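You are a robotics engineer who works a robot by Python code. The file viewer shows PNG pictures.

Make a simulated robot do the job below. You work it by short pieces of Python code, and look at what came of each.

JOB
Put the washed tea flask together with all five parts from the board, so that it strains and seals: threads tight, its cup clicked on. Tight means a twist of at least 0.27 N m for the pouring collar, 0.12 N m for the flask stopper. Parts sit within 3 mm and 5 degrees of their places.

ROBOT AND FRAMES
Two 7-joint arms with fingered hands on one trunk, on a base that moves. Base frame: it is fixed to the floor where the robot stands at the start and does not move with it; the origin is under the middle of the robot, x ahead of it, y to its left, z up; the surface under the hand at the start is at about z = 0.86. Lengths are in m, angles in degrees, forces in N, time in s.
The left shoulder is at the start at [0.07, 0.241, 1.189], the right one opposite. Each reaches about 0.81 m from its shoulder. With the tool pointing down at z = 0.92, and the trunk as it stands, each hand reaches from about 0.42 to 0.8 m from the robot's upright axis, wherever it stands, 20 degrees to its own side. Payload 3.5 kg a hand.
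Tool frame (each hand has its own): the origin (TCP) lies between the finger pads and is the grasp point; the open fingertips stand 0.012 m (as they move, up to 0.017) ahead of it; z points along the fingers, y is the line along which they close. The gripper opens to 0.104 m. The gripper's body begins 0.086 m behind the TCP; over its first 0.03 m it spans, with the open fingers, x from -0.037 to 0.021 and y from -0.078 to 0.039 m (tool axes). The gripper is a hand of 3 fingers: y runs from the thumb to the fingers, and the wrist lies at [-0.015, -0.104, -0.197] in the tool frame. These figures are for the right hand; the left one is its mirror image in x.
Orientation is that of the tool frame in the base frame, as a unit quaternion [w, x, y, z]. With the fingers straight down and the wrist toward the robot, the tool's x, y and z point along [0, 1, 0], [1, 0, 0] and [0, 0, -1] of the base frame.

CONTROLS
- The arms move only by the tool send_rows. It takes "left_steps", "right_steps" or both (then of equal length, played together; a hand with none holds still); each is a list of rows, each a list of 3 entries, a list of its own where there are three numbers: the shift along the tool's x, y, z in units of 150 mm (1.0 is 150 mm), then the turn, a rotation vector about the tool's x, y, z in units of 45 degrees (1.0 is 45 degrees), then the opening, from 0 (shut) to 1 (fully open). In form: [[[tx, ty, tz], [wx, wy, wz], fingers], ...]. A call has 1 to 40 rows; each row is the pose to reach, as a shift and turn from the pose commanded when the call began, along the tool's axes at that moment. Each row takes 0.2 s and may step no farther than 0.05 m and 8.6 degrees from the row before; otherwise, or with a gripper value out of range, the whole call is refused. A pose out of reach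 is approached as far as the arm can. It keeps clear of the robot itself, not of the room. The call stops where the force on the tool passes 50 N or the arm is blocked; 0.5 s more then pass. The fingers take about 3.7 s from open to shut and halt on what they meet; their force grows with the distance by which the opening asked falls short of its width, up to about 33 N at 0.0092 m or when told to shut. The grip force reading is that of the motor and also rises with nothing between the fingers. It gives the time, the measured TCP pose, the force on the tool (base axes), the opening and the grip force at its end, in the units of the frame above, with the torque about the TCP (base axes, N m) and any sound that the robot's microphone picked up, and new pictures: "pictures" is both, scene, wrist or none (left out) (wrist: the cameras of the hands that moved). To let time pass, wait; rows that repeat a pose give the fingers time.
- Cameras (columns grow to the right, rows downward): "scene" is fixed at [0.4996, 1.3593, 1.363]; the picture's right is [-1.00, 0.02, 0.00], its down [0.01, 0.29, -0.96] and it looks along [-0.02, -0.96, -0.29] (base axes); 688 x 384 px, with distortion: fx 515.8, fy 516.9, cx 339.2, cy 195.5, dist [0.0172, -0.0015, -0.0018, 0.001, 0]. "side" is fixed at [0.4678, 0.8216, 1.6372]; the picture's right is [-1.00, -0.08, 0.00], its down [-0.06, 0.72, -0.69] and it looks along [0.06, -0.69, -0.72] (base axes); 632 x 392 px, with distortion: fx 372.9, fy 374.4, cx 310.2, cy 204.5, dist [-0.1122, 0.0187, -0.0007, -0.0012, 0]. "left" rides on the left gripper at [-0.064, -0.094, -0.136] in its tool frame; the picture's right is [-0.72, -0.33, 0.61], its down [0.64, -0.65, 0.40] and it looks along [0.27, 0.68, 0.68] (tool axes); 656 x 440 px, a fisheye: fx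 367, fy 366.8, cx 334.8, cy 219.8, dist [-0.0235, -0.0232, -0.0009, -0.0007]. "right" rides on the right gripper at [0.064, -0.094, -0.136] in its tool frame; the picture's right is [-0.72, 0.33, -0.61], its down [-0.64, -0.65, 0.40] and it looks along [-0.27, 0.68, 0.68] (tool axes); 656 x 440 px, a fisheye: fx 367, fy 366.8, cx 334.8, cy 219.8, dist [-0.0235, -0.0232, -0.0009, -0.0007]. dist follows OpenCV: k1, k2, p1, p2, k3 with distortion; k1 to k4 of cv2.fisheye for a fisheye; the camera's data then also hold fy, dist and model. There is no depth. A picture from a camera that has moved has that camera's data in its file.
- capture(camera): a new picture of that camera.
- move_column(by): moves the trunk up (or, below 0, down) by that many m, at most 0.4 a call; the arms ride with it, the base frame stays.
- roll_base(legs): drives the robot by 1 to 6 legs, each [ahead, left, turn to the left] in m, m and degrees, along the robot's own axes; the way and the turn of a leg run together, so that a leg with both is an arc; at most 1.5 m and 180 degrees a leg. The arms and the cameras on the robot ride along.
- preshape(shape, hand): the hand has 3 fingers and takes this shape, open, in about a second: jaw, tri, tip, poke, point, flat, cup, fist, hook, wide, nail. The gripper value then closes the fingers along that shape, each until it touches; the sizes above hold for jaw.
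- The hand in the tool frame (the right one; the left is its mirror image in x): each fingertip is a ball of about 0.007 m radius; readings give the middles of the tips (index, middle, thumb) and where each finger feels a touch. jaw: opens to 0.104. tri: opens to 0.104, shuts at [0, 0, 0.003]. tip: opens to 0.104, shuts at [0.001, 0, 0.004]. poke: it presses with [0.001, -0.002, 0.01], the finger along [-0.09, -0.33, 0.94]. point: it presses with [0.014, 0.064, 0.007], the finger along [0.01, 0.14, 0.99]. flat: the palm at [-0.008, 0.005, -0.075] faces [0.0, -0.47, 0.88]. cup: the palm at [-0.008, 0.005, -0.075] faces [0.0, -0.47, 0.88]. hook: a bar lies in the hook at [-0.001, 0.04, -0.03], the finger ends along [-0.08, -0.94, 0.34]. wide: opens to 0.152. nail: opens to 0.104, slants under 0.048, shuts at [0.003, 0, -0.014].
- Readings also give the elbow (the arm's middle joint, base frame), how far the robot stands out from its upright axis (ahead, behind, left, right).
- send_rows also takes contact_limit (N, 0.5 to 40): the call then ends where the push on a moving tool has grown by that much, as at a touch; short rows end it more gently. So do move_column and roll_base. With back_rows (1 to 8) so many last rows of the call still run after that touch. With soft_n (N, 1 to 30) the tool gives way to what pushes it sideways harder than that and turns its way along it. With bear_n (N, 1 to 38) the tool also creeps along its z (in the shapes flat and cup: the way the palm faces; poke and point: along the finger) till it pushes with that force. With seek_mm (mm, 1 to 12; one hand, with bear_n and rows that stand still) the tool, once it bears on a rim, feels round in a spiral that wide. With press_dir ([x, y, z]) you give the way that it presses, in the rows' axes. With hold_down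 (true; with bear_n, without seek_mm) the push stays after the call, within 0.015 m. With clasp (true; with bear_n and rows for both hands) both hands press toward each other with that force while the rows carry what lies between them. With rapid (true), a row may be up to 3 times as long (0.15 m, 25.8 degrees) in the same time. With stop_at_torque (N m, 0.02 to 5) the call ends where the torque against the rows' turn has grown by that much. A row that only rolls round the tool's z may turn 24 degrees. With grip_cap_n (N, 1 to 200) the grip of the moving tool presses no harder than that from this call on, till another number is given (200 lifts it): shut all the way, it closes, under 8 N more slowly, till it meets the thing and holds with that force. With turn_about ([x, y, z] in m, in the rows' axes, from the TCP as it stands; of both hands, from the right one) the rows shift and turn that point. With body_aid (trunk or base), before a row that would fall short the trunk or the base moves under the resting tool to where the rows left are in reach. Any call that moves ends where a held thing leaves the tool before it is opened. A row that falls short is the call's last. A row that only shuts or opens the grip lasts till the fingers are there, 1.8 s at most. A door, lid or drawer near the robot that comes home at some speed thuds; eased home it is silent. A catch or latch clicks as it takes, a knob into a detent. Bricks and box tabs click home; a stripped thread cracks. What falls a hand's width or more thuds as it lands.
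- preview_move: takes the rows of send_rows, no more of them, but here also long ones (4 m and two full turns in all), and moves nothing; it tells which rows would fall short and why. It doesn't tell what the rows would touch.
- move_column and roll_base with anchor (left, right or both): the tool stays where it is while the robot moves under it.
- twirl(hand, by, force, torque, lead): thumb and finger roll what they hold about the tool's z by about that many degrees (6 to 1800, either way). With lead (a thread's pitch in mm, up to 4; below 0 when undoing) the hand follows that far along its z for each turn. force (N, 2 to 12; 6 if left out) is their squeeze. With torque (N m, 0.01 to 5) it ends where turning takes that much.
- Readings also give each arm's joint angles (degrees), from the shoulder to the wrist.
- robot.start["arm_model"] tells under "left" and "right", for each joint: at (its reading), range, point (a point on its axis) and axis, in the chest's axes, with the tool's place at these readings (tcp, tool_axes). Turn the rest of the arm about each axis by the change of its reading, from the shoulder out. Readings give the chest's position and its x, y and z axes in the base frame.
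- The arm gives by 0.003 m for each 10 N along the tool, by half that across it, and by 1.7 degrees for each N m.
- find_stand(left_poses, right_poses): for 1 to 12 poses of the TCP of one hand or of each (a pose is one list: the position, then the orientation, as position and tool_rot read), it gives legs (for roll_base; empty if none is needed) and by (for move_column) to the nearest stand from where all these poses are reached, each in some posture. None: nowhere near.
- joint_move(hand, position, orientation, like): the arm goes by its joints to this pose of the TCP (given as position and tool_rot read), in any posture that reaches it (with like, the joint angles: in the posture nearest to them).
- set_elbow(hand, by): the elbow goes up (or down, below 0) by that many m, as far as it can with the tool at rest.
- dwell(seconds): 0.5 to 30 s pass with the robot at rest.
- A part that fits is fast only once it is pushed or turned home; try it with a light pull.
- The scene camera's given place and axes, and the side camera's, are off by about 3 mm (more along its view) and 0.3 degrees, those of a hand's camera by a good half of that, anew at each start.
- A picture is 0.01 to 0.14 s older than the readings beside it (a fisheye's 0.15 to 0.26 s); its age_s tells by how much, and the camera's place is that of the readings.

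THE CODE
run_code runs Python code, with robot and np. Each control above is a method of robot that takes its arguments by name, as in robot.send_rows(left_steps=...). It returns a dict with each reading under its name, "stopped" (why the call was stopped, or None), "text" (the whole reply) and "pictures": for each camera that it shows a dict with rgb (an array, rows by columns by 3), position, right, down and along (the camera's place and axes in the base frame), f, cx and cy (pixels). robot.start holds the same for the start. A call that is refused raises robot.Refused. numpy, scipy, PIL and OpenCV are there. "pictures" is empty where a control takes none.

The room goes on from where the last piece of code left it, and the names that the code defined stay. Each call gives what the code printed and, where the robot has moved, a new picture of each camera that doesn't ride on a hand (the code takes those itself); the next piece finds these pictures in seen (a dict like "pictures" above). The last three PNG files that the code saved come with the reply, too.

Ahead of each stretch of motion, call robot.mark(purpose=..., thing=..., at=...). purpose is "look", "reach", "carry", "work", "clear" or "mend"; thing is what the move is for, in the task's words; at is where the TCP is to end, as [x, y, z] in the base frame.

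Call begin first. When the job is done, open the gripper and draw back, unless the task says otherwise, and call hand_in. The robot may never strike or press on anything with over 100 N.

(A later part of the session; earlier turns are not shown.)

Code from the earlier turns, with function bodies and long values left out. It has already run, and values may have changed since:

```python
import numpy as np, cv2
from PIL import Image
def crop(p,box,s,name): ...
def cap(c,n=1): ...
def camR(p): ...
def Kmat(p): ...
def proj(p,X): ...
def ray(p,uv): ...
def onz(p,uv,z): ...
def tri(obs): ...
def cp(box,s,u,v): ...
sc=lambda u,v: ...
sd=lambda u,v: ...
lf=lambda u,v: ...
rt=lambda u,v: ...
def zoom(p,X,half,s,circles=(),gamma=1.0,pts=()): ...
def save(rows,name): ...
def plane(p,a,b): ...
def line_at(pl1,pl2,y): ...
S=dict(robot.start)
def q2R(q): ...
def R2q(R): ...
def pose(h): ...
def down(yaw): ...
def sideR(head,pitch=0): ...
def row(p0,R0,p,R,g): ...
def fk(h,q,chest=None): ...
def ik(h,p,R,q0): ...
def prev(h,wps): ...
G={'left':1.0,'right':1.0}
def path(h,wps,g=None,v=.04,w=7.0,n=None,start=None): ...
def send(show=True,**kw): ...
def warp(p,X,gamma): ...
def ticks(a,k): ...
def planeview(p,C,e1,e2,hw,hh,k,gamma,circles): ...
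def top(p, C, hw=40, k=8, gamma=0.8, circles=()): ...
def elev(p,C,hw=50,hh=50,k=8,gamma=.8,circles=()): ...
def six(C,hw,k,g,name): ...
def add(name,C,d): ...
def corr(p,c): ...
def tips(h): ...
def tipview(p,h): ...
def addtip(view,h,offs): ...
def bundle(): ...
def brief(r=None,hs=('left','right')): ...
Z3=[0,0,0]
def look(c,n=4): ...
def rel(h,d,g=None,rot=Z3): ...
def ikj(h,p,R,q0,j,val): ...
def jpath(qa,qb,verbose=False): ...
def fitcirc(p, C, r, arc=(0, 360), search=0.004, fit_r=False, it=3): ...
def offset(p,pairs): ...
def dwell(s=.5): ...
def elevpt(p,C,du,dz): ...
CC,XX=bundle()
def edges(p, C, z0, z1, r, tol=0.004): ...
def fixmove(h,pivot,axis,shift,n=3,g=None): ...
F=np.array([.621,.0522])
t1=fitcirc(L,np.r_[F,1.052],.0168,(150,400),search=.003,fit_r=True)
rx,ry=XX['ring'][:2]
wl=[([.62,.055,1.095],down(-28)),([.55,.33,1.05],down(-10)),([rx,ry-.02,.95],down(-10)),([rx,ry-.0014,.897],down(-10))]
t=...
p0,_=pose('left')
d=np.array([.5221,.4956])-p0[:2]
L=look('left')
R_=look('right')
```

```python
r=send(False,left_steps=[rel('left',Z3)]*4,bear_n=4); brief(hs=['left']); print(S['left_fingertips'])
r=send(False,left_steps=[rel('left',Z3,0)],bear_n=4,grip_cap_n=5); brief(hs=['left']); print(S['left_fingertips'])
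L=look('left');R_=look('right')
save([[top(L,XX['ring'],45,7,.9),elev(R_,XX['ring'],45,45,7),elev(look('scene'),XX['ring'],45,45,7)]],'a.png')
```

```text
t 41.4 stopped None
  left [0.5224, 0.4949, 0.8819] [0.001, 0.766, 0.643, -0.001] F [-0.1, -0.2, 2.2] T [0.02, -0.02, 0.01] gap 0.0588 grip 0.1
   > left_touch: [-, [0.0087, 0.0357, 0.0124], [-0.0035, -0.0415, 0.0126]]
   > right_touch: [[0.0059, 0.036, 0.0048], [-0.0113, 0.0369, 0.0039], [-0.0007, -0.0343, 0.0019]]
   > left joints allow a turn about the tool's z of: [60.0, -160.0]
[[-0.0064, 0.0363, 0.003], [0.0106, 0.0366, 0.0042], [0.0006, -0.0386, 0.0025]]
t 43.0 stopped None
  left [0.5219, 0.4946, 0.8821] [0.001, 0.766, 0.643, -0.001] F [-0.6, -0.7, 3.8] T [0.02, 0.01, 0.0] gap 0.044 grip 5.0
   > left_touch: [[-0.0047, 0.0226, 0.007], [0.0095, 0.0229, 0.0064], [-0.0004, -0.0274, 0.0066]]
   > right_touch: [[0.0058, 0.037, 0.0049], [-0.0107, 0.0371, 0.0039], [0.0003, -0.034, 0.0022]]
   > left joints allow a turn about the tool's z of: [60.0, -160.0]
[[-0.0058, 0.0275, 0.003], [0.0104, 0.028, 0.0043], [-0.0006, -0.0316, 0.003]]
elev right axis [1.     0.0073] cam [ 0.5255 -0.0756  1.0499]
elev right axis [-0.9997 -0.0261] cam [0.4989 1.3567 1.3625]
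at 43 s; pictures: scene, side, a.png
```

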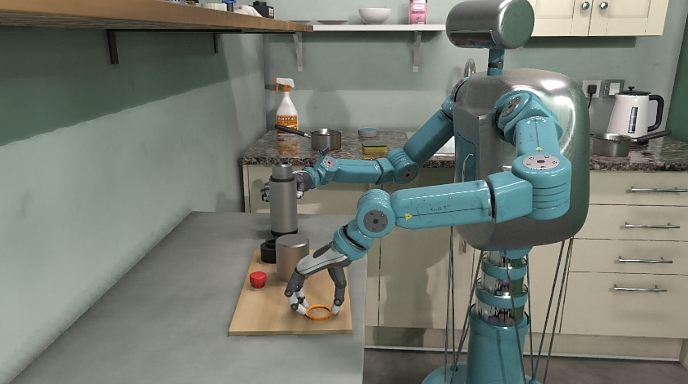

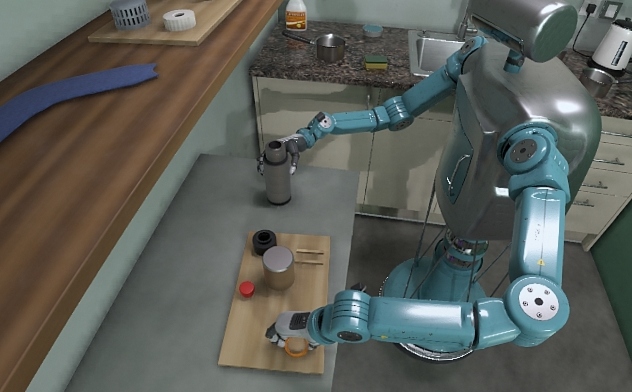

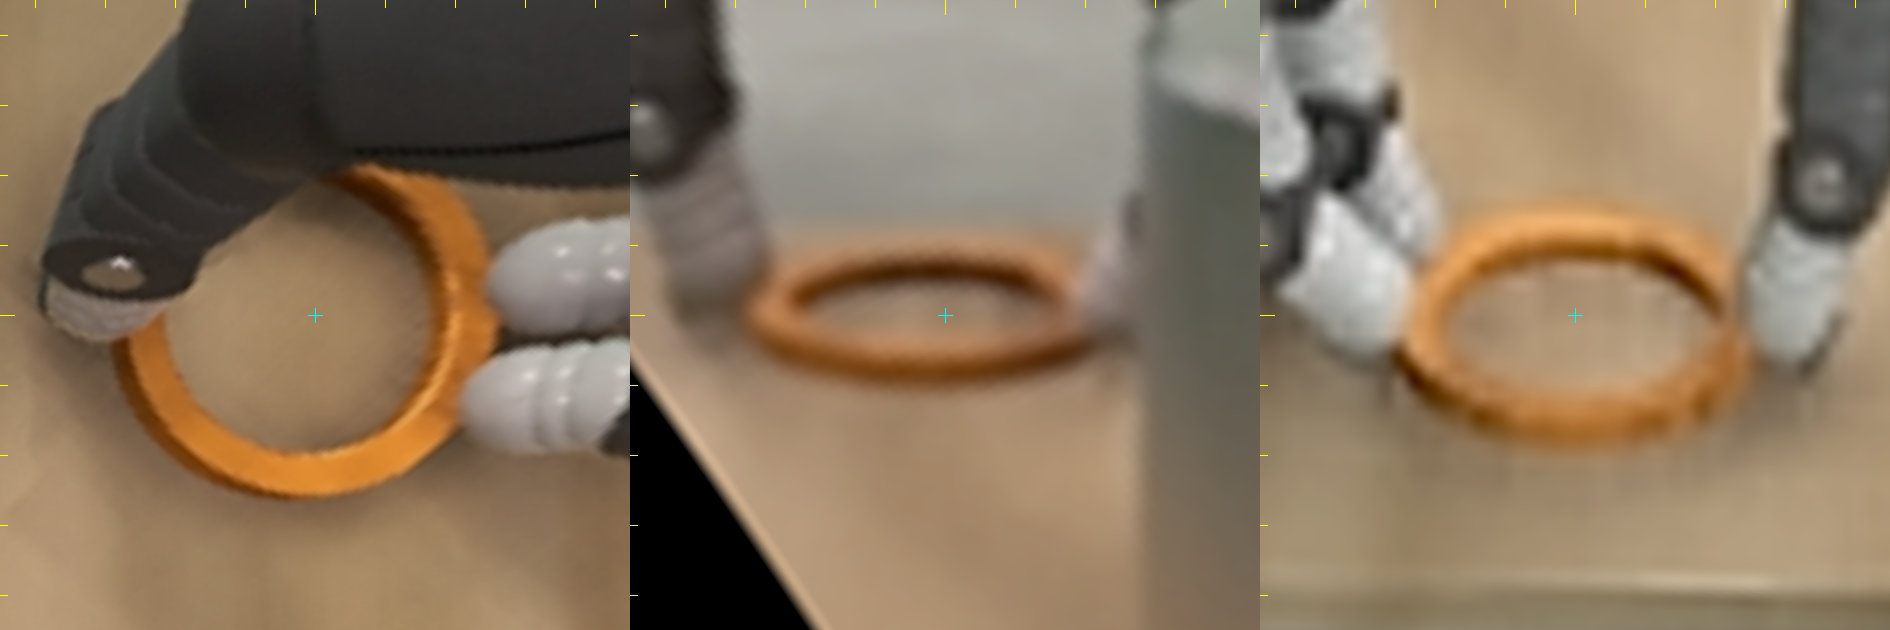

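```python
robot.mark(purpose='carry',thing='sealing ring',at=[.621,.051,1.06])
def intool(h,X): p,R=pose(h); return R.inv().apply(np.array(X[:3])-p)*1000
def ringfit(L):
    p,R=pose('left'); C=p+R.apply([.002,-.001,.0075]); c=fitcirc(L,C,.0208,(190,300),search=.003); return c
Ls=[L]; print(intool('left',ringfit(L)))
r=send(False,left_steps=[rel('left',[0,0,.004]),rel('left',[0,0,.009])]); 
for s in(.5,1.5):
    dwell(s); brief(hs=['left']); print(S['left_fingertips']); L=look('left'); Ls.append(L); print(intool('left',ringfit(L)))
save([[np.array(Image.fromarray(l['rgb']).crop((300,240,420,380)).resize((600,700),Image.BICUBIC)) for l in Ls]],'a.png')
R_=look('right'); save([[elev(R_,XX['ring'],45,45,7),elev(look('scene'),XX['ring'],45,45,7)]],'b.png')
```

```text
[ 3.2447 -3.0806  7.496 ]
t 44.6 stopped None
  left [0.5221, 0.494, 0.8887] [0.001, 0.767, 0.642, -0.001] F [0.2, -0.4, 0.9] T [-0.04, -0.02, 0.04] gap 0.0145 grip 0.1
   > right_touch: [[0.0056, 0.0369, 0.0044], [-0.0106, 0.0369, 0.0041], [0.0, -0.0339, 0.0017]]
[[-0.0062, 0.0125, 0.0037], [0.0109, 0.0137, 0.0048], [-0.0007, -0.0161, 0.0034]]
[ 1.204  -6.3724  7.5009]
t 46.4 stopped None
  left [0.5221, 0.494, 0.8886] [0.001, 0.767, 0.642, -0.001] F [0.1, -0.1, 0.4] T [0.0, 0.0, 0.0] gap 0.0 grip 2.7
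   > right_touch: [[0.0058, 0.0374, 0.0054], [-0.0107, 0.0371, 0.0042], [-0.0002, -0.0348, 0.0025]]
[[-0.0057, 0.0035, 0.0041], [0.0103, 0.0019, 0.0039], [-0.0004, -0.006, 0.0026]]
[ 0.9964 -5.88    7.5016]
elev right axis [1.     0.0075] cam [ 0.5256 -0.0756  1.0499]
elev right axis [-0.9997 -0.0261] cam [0.4989 1.3567 1.3625]
at 46 s; pictures: scene, side, a.png, b.png
```

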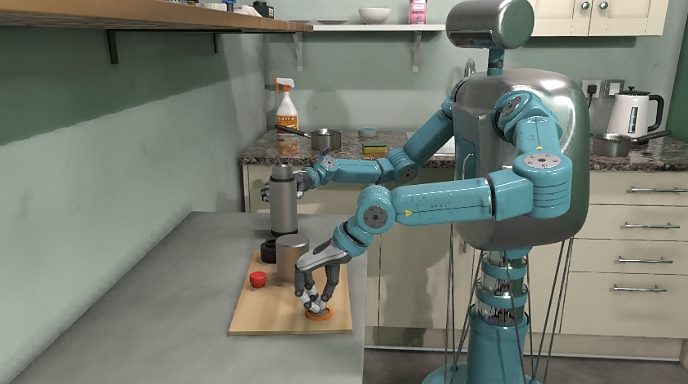

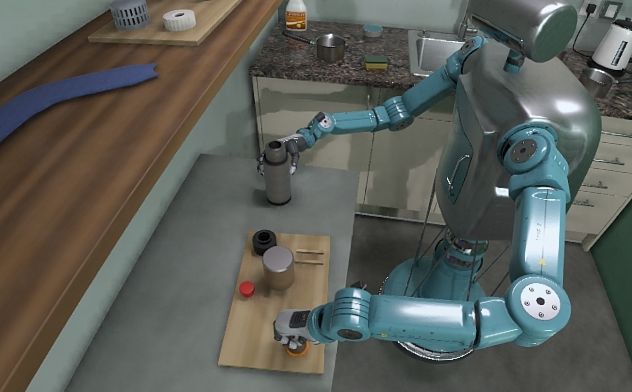

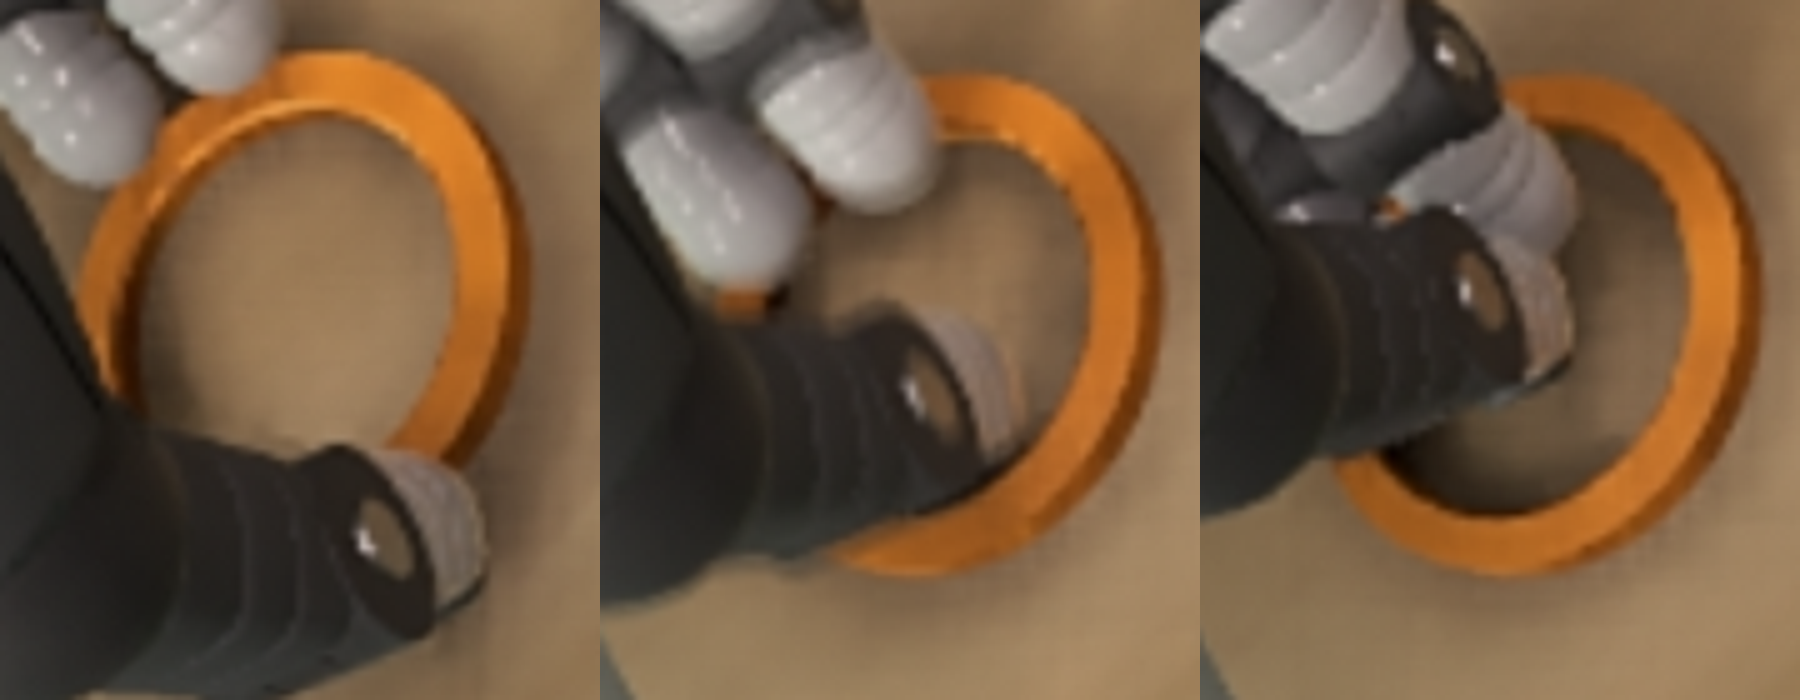

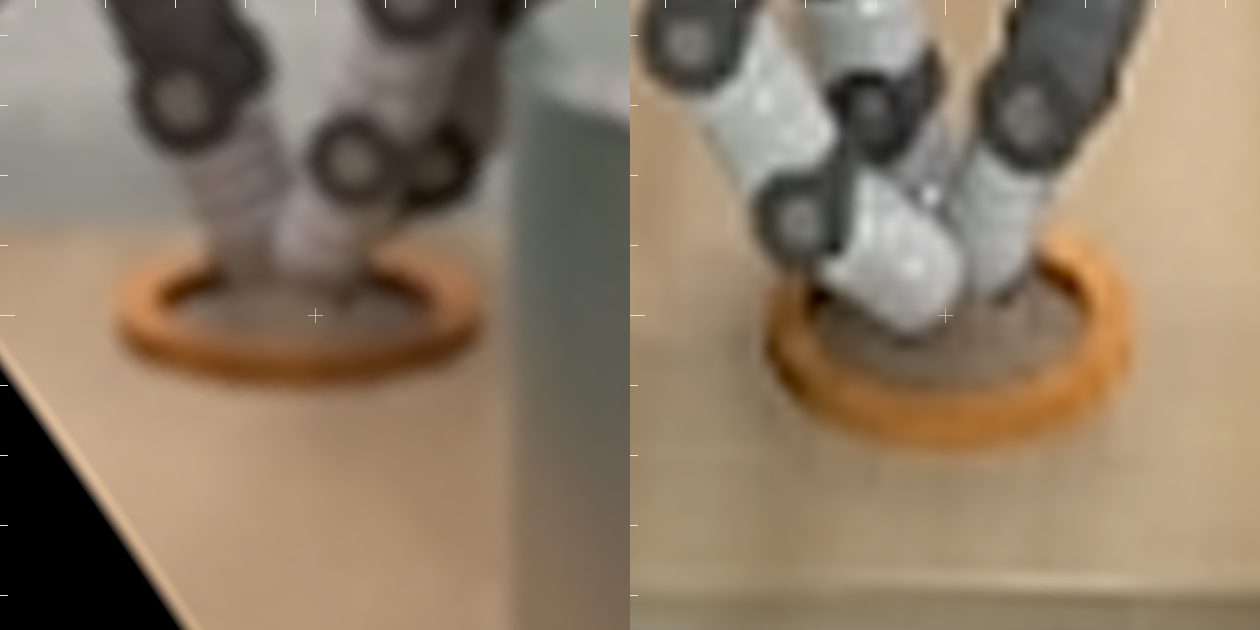

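```python
robot.mark(purpose='mend',thing='sealing ring',at=[.522,.494,.898])
r=send(False,left_steps=[rel('left',[0,0,.005],.2),rel('left',[0,0,.009],.2)])
r=robot.preshape(shape='nail',hand='left'); S.update(r); G['left']=1.0; brief(hs=['left']); print(S['left_fingertips'])
r=send(False,left_steps=[rel('left',Z3,.56)]); dwell(); brief(hs=['left']); print(S['left_fingertips'])
L=look('left');R_=look('right');p0,_=pose('left')
save([[np.array(Image.fromarray(L['rgb']).crop((250,200,460,410)).resize((630,630),Image.BICUBIC)),elev(R_,p0,52.5,52.5,6),elev(look('scene'),p0,52.5,52.5,6)]],'a.png')
```

```text
t 48.1 stopped None
  left [0.5211, 0.4933, 0.8975] [0.001, 0.767, 0.642, -0.001] F [0.3, 0.3, 0.0] T [0.05, -0.01, 0.0] gap 0.0964 grip 0.1
   > right_touch: [[0.006, 0.0369, 0.0045], [-0.0111, 0.0368, 0.0039], [0.0004, -0.0346, 0.0019]]
[[-0.0009, 0.0584, 0.0028], [0.0097, -0.0053, -0.0436], [0.0003, -0.06, 0.0022]]
t 49.9 stopped None
  left [0.5211, 0.4933, 0.8975] [0.001, 0.767, 0.642, -0.001] F [0.4, 0.3, -0.1] T [0.01, 0.02, -0.01] gap 0.0589 grip 0.0
   > right_touch: [[0.0069, 0.0365, 0.0055], [-0.0111, 0.0381, 0.0037], [0.0004, -0.034, 0.0021]]
[[0.0001, 0.0353, -0.0063], [0.0092, -0.0042, -0.0473], [0.0, -0.0378, -0.0051]]
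elev right axis [1.     0.0079] cam [ 0.5256 -0.0756  1.0499]
elev right axis [-0.9997 -0.0257] cam [0.4989 1.3567 1.3625]
at 50 s; pictures: scene, side, a.png
```

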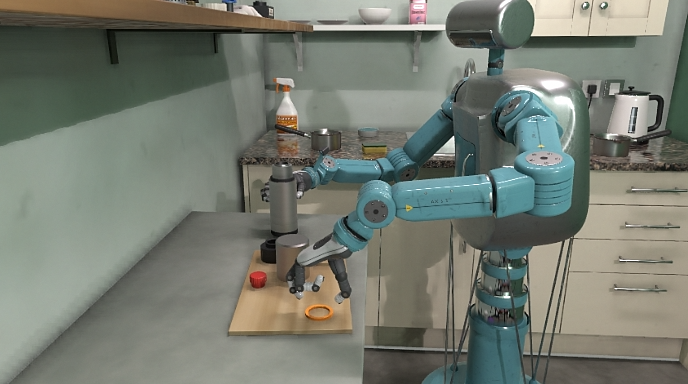

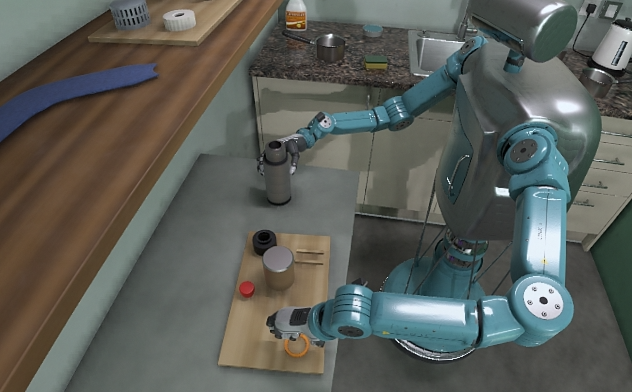

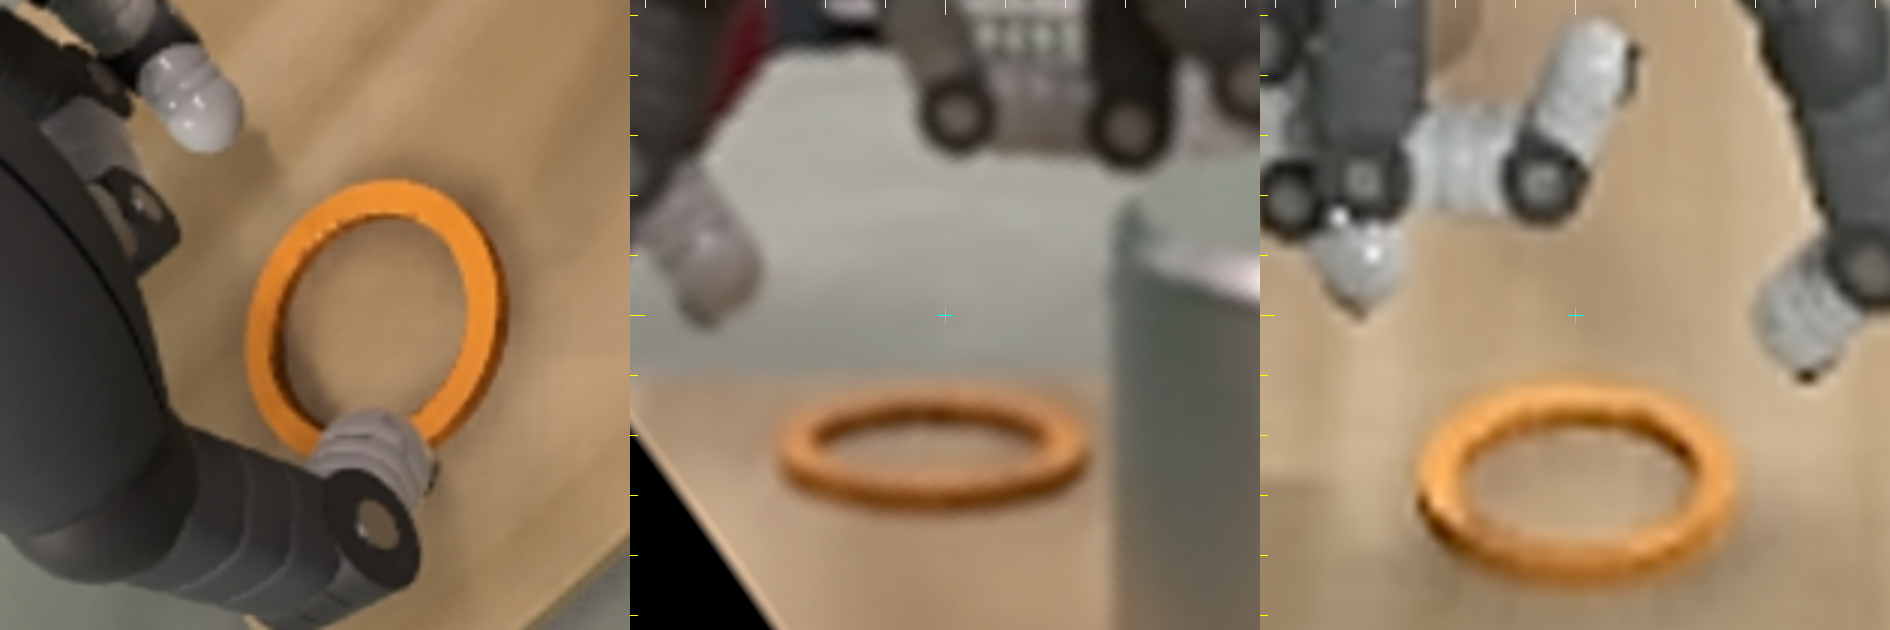

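```python
c=fitcirc(L,XX['ring'],.0265,(-60,110)); c2=fitcirc(L,XX['ring'],.0207,(170,290)); print(c,c2)
RC=(c[:2]+c2[:2])/2
p0,R0=pose('left'); tgt=np.r_[RC,.880]-R0.apply([0,-.001,0]); d=tgt-p0; print(d)
r=send(False,left_steps=[rel('left',d*u,.47) for u in(.3,.7,1)]); dwell(); brief(hs=['left']); print(S['left_fingertips'],tips('left'))
L=look('left');R_=look('right');p0,_=pose('left')
c=fitcirc(L,XX['ring'],.0265,(-130,-40)); c2=fitcirc(L,XX['ring'],.0207,(190,300)); print(c,c2)
def trio(L,R_,C):
    save([[np.array(Image.fromarray(L['rgb']).crop((270,220,438,388)).resize((630,630),Image.BICUBIC)),elev(R_,C,45,45,7),elev(look('scene'),C,45,45,7)]],'a.png')
trio(L,R_,p0)
```

```text
[0.5203 0.4966 0.8734 0.0265] [0.5199 0.497  0.8734 0.0207]
[ 0.      0.0033 -0.0175]
t 51.5 stopped None
  left [0.5216, 0.4981, 0.8792] [0.001, 0.767, 0.642, -0.001] F [0.4, -0.1, 0.1] T [-0.01, 0.0, -0.01] gap 0.0487 grip 0.0
   > right_touch: [[0.0065, 0.0368, 0.0053], [-0.0109, 0.0365, 0.0039], [0.0002, -0.0338, 0.0014]]
[[-0.0011, 0.0317, -0.0126], [0.0081, -0.0036, -0.0466], [0.0007, -0.032, -0.0141]] [[0.5526 0.4915 0.8918]
 [0.5195 0.5068 0.9258]
 [0.4902 0.5045 0.8933]]
[0.5223 0.4966 0.8734 0.0265] [0.5217 0.4967 0.8734 0.0207]
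elev right axis [1.    0.007] cam [ 0.5256 -0.0756  1.0499]
elev right axis [-0.9997 -0.0265] cam [0.4989 1.3567 1.3625]
at 52 s; pictures: scene, side, a.png
```

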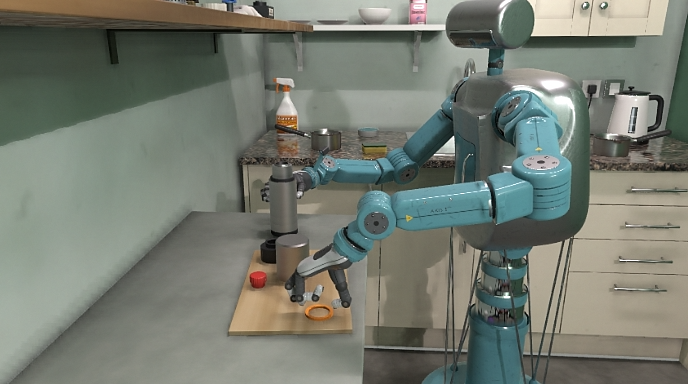

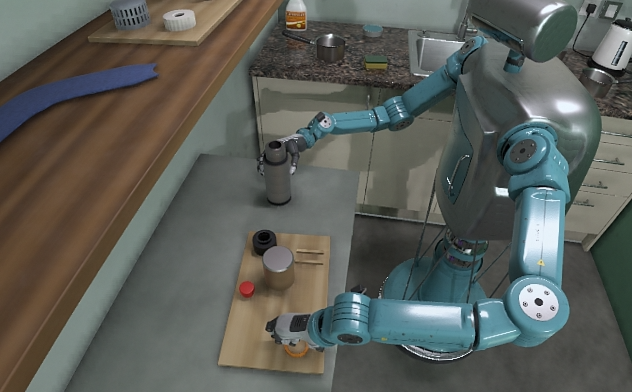

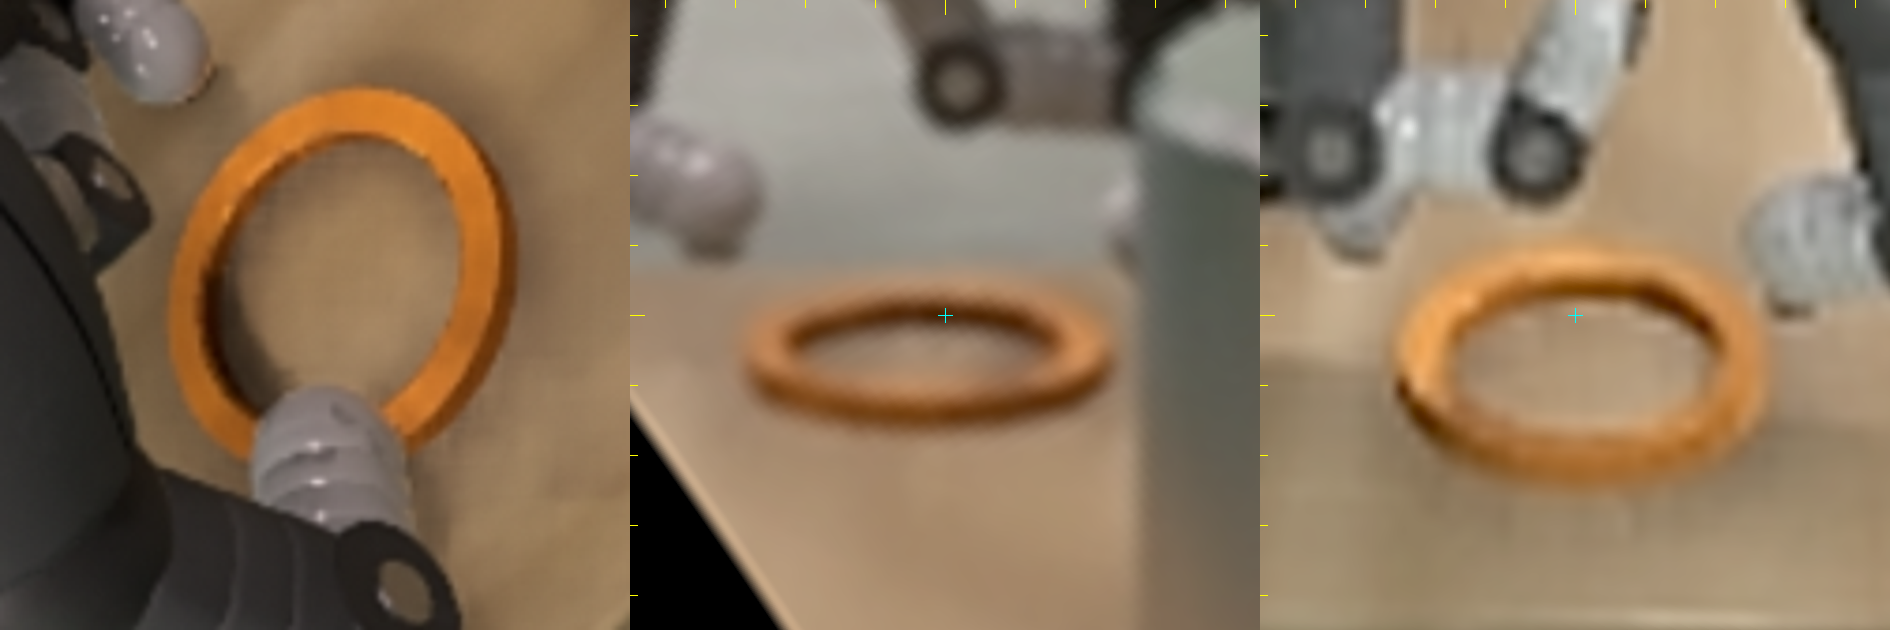

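```python
d=pose('left')[1].apply([-.0012,0,0])
r=send(False,left_steps=[rel('left',d+[0,0,-dz]) for dz in(.004,.008,.011,.013,.014,.015,.016,.017,.018,.019,.020)],contact_limit=2.5); dwell(); brief(hs=['left']); print(S['left_fingertips'],tips('left'))
L=look('left');R_=look('right');p0,_=pose('left')
C=np.r_[XX['ring'][:2],.874]
c=fitcirc(L,C,.0265,(-50,60)); c2=fitcirc(L,C,.0207,(200,300)); print(intool('left',c),intool('left',c2))
trio(L,R_,C)
```

```text
t 54.3 stopped None
  left [0.5207, 0.4988, 0.8647] [0.001, 0.767, 0.642, -0.001] F [0.4, -0.5, 0.8] T [0.0, 0.0, 0.02] gap 0.0488 grip 0.1
   > left_touch: [-, -, [-0.0001, -0.0266, -0.0099]]
   > right_touch: [[0.0055, 0.0361, 0.0053], [-0.0101, 0.0371, 0.0041], [-0.0003, -0.0346, 0.002]]
[[-0.0011, 0.0317, -0.0126], [0.0081, -0.0036, -0.0466], [-0.0007, -0.0318, -0.0132]] [[0.5517 0.4922 0.8773]
 [0.5186 0.5075 0.9113]
 [0.4893 0.5037 0.8779]]
[-1.8401  0.6154 -9.2947] [-1.5854 -0.101  -9.2956]
elev right axis [1.     0.0075] cam [ 0.5256 -0.0756  1.0499]
elev right axis [-0.9997 -0.0261] cam [0.4989 1.3567 1.3625]
at 54 s; pictures: scene, side, a.png
```

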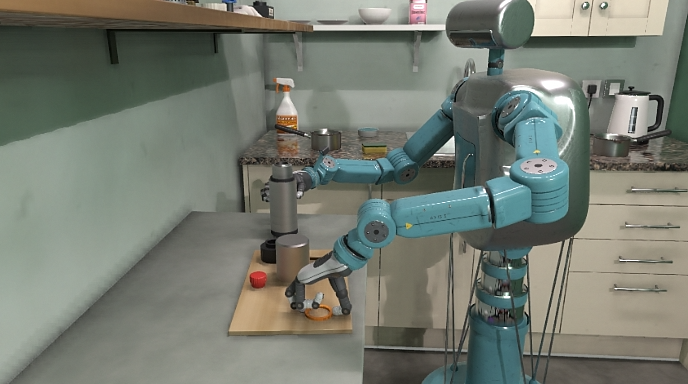

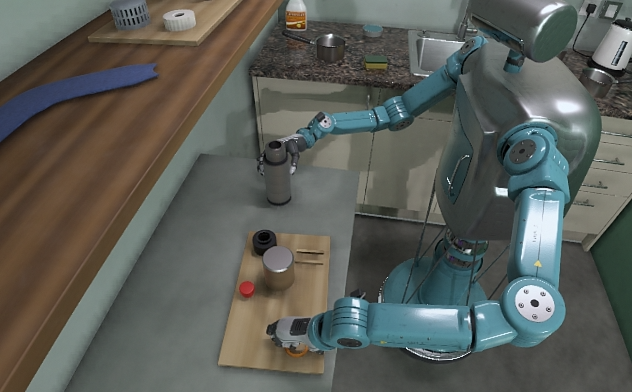

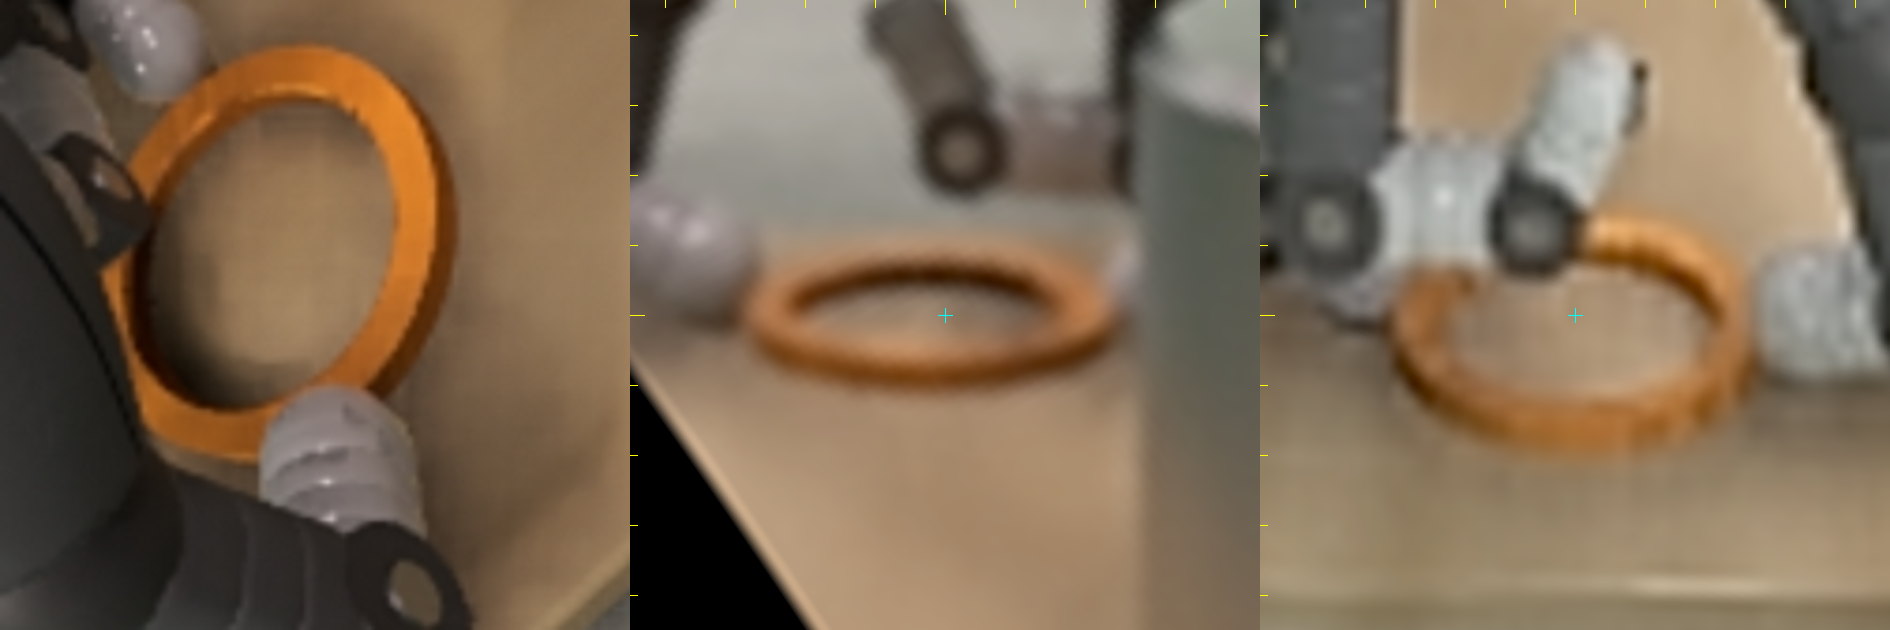

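```python
r=send(False,left_steps=[rel('left',Z3)]*4,bear_n=3); brief(hs=['left']); print(S['left_fingertips'])
r=send(False,left_steps=[rel('left',Z3,0)],bear_n=3,grip_cap_n=5); brief(hs=['left']); print(S['left_fingertips'])
L=look('left');R_=look('right');p0,_=pose('left')
c=fitcirc(L,C,.0265,(-50,60)); c2=fitcirc(L,C,.0207,(200,300)); print(intool('left',c),intool('left',c2))
trio(L,R_,C)
```

```text
t 55.4 stopped None
  left [0.5209, 0.4988, 0.8643] [0.001, 0.766, 0.643, -0.001] F [-1.3, -0.1, 2.9] T [-0.02, 0.02, 0.01] gap 0.0489 grip 0.0
   > left_touch: [[-0.0034, 0.0278, -0.0065], -, [0.0024, -0.0269, -0.0066]]
   > right_touch: [[0.0061, 0.0367, 0.0052], [-0.0104, 0.0363, 0.004], [-0.0001, -0.0342, 0.002]]
   > left joints allow a turn about the tool's z of: [60.0, -160.0]
[[-0.0011, 0.0317, -0.0126], [0.0081, -0.0036, -0.0466], [0.0002, -0.032, -0.0144]]
t 56.3 stopped None
  left [0.5212, 0.4979, 0.8644] [0.0, 0.766, 0.643, -0.001] F [-1.9, 1.4, 3.2] T [-0.04, -0.06, -0.03] gap 0.0445 grip 5.4
   > left_touch: [[-0.0011, 0.0259, -0.0107], -, [0.0004, -0.0254, -0.0099]]
   > right_touch: [[0.0051, 0.0377, 0.0052], [-0.011, 0.0372, 0.0042], [-0.0001, -0.034, 0.0025]]
   > left joints allow a turn about the tool's z of: [60.0, -160.0]
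[[-0.0006, 0.0303, -0.0142], [0.0086, -0.0027, -0.0529], [-0.002, -0.0306, -0.0144]]
[-0.8481 -2.4156 -9.5956] [-4.7481 -3.2393 -9.5886]
elev right axis [1.     0.0073] cam [ 0.5255 -0.0756  1.0499]
elev right axis [-0.9997 -0.0261] cam [0.4989 1.3567 1.3625]
at 56 s; pictures: scene, side, a.png
```

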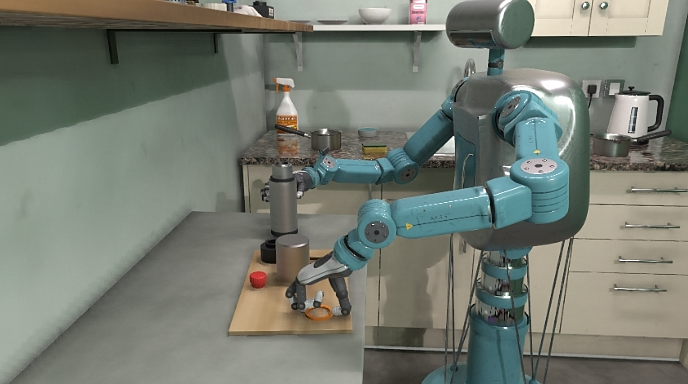

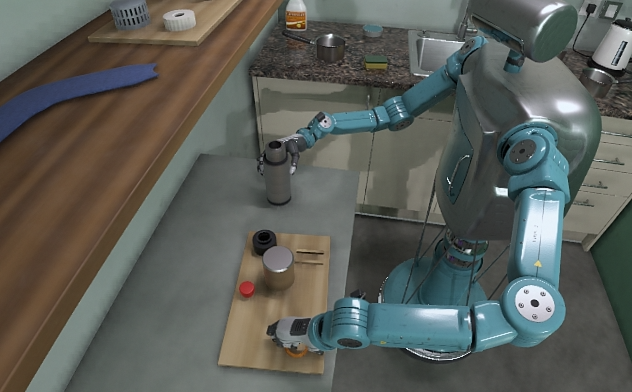

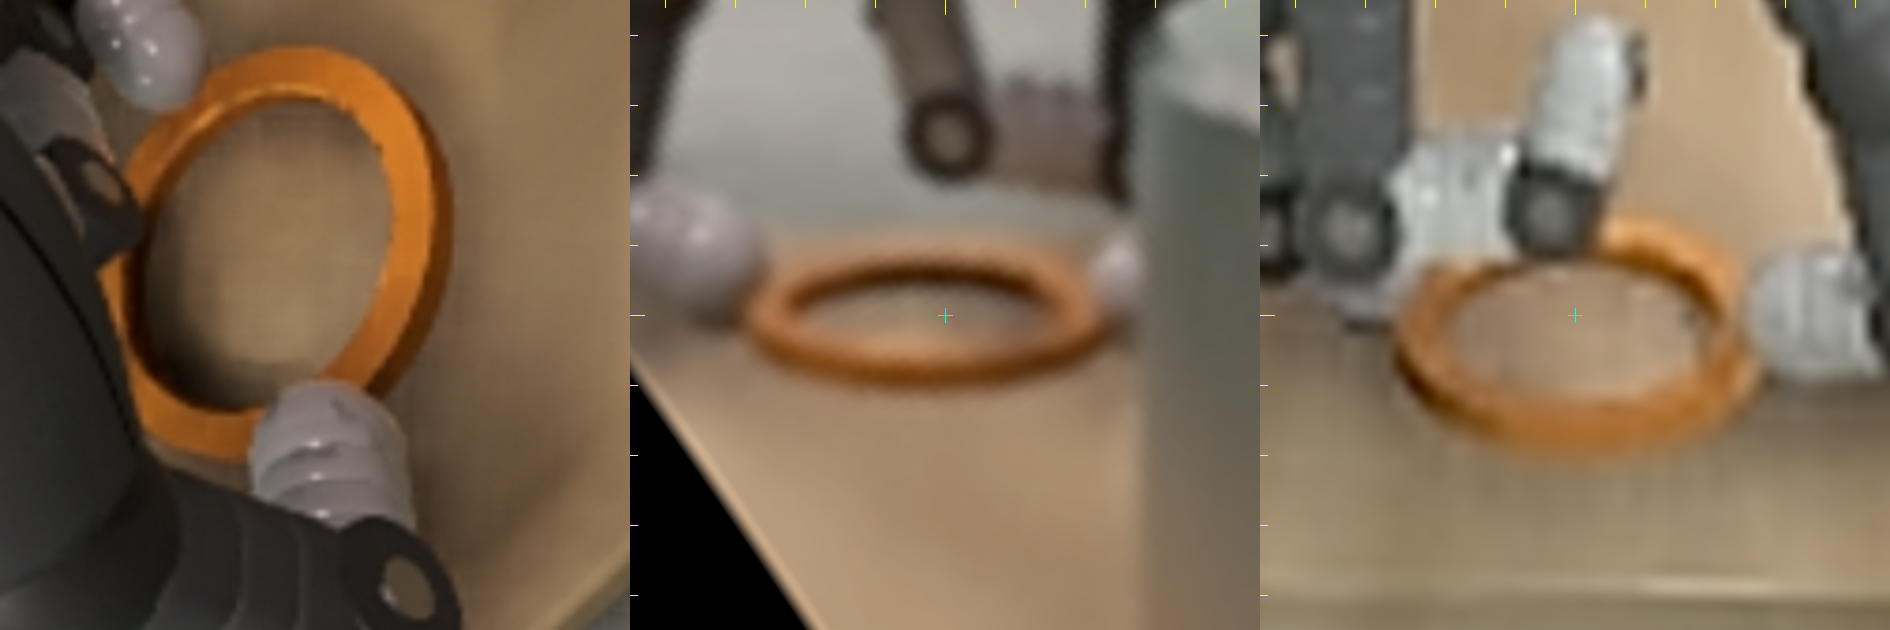

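```python
robot.mark(purpose='carry',thing='sealing ring',at=[.621,.051,1.045])
Ls=[L]
r=send(False,left_steps=[rel('left',[0,0,.004]),rel('left',[0,0,.010])]); brief(hs=['left'])
for s in(.5,1.5):
    if S['left_finger_gap']<.035: break
    dwell(s); brief(hs=['left']); print(S['left_fingertips']); L=look('left'); Ls.append(L)
save([[np.array(Image.fromarray(l['rgb']).crop((285,215,405,355)).resize((600,700),Image.BICUBIC)) for l in Ls]],'a.png')
R_=look('right'); save([[elev(R_,XX['ring'],45,45,7),elev(look('scene'),XX['ring'],45,45,7)]],'b.png')
```

```text
t 57.1 stopped None
  left [0.5211, 0.4976, 0.8724] [0.001, 0.767, 0.642, -0.001] F [-0.1, 0.3, -0.6] T [-0.01, 0.01, 0.01] gap 0.045 grip 4.6
   > left_touch: [[-0.001, 0.027, -0.0069], -, [-0.0003, -0.0248, -0.0088]]
   > right_touch: [[0.0059, 0.0369, 0.0058], [-0.0106, 0.037, 0.0038], [0.0, -0.0333, 0.0029]]
   > left joints allow a turn about the tool's z of: [60.0, -160.0]
t 57.6 stopped None
  left [0.5211, 0.4978, 0.8723] [0.001, 0.767, 0.642, -0.001] F [1.4, 0.3, 0.3] T [-0.02, -0.03, -0.01] gap 0.045 grip 4.9
   > left_touch: [[-0.0011, 0.027, -0.0073], -, [0.0001, -0.0245, -0.009]]
   > right_touch: [[0.0059, 0.0377, 0.0048], [-0.011, 0.0375, 0.0034], [0.0003, -0.0344, 0.0008]]
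[[-0.0006, 0.0303, -0.0142], [0.0084, -0.0014, -0.0572], [-0.0007, -0.0294, -0.0154]]
t 59.1 stopped None
  left [0.5211, 0.4977, 0.8722] [0.001, 0.767, 0.642, -0.001] F [-0.1, -0.7, -0.2] T [-0.03, 0.01, -0.01] gap 0.045 grip 4.7
   > left_touch: [[-0.0007, 0.0271, -0.0063], -, [0.0006, -0.0242, -0.008]]
   > right_touch: [[0.0063, 0.0368, 0.0049], [-0.0114, 0.0374, 0.0032], [0.0002, -0.0339, 0.0021]]
[[-0.0006, 0.0303, -0.0142], [0.0084, -0.0014, -0.0572], [-0.0007, -0.0294, -0.0154]]
elev right axis [1.     0.0075] cam [ 0.5256 -0.0756  1.0499]
elev right axis [-0.9997 -0.0261] cam [0.4989 1.3567 1.3625]
at 59 s; pictures: scene, side, a.png, b.png
```

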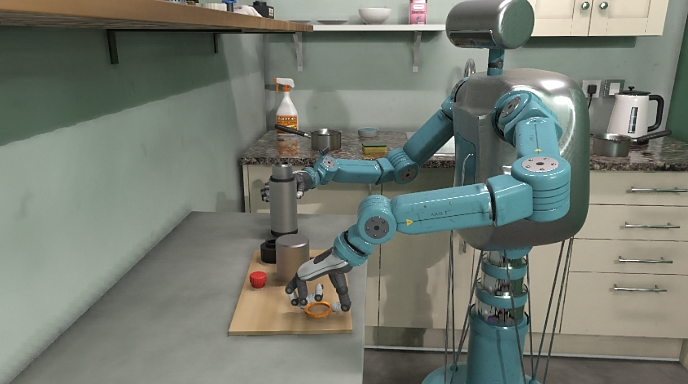

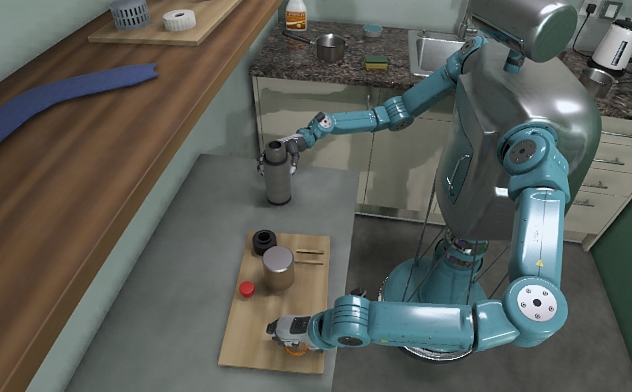

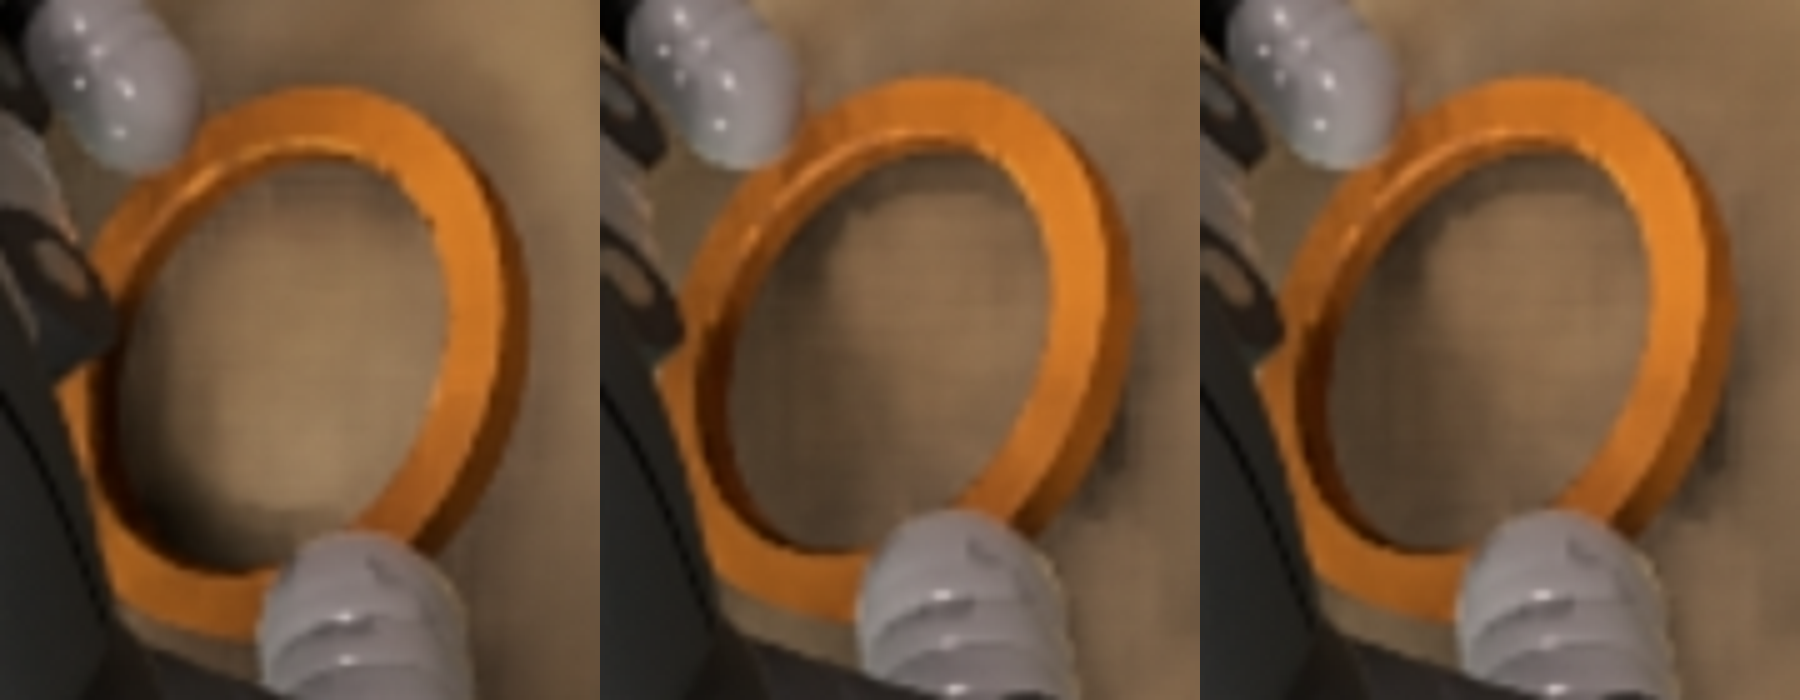

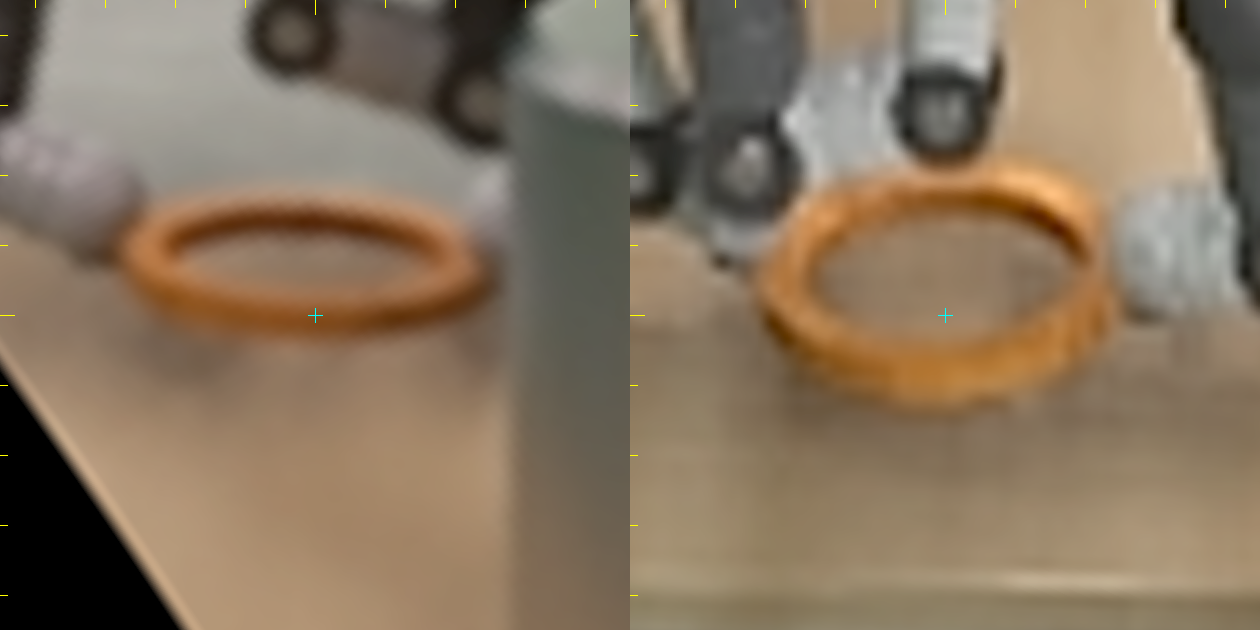

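```python
F=np.array([.621,.0515])
r=send(False,left_steps=path('left',[([.535,.465,.96],down(-10)),([.575,.33,1.03],down(-16)),([.615,.11,1.072],down(-27)),([F[0],F[1]+.001,1.058],down(-30))],v=.028))
if r['stopped'] is None: dwell()
brief(); print(S['left_fingertips'],S['left_joint angles'])
L=look('left');R_=look('right')
save([[elev(R_,np.r_[F,1.055],50,50,8),top(L,np.r_[F,1.06],50,8)]],'a.png')
```

```text
t 65.3 stopped None
  left [0.6197, 0.0516, 1.0589] [0.0, 0.865, 0.501, 0.003] F [-0.2, 0.9, -1.1] T [-0.05, 0.0, 0.01] gap 0.0457 grip 5.2
  right [0.6208, 0.0496, 0.9634] [-0.452, 0.542, 0.542, 0.457] F [0.5, 0.3, -0.8] T [-0.01, 0.0, 0.03] gap 0.0603 grip 28.5
   > left_touch: [[0.0012, 0.0272, -0.0072], -, [0.0013, -0.024, -0.0087]]
   > right_touch: [[0.0054, 0.0369, 0.0051], [-0.0112, 0.0364, 0.0038], [-0.0007, -0.0344, 0.0019]]
[[-0.0005, 0.0311, -0.014], [0.0084, -0.0014, -0.0572], [0.0002, -0.0296, -0.0147]] [86.6, 17.2, -57.8, 78.0, 57.3, -80.7, 21.6]
elev right axis [ 0.7997 -0.6004] cam [ 0.5256 -0.0756  1.0499]
at 65 s; pictures: scene, side, a.png
```

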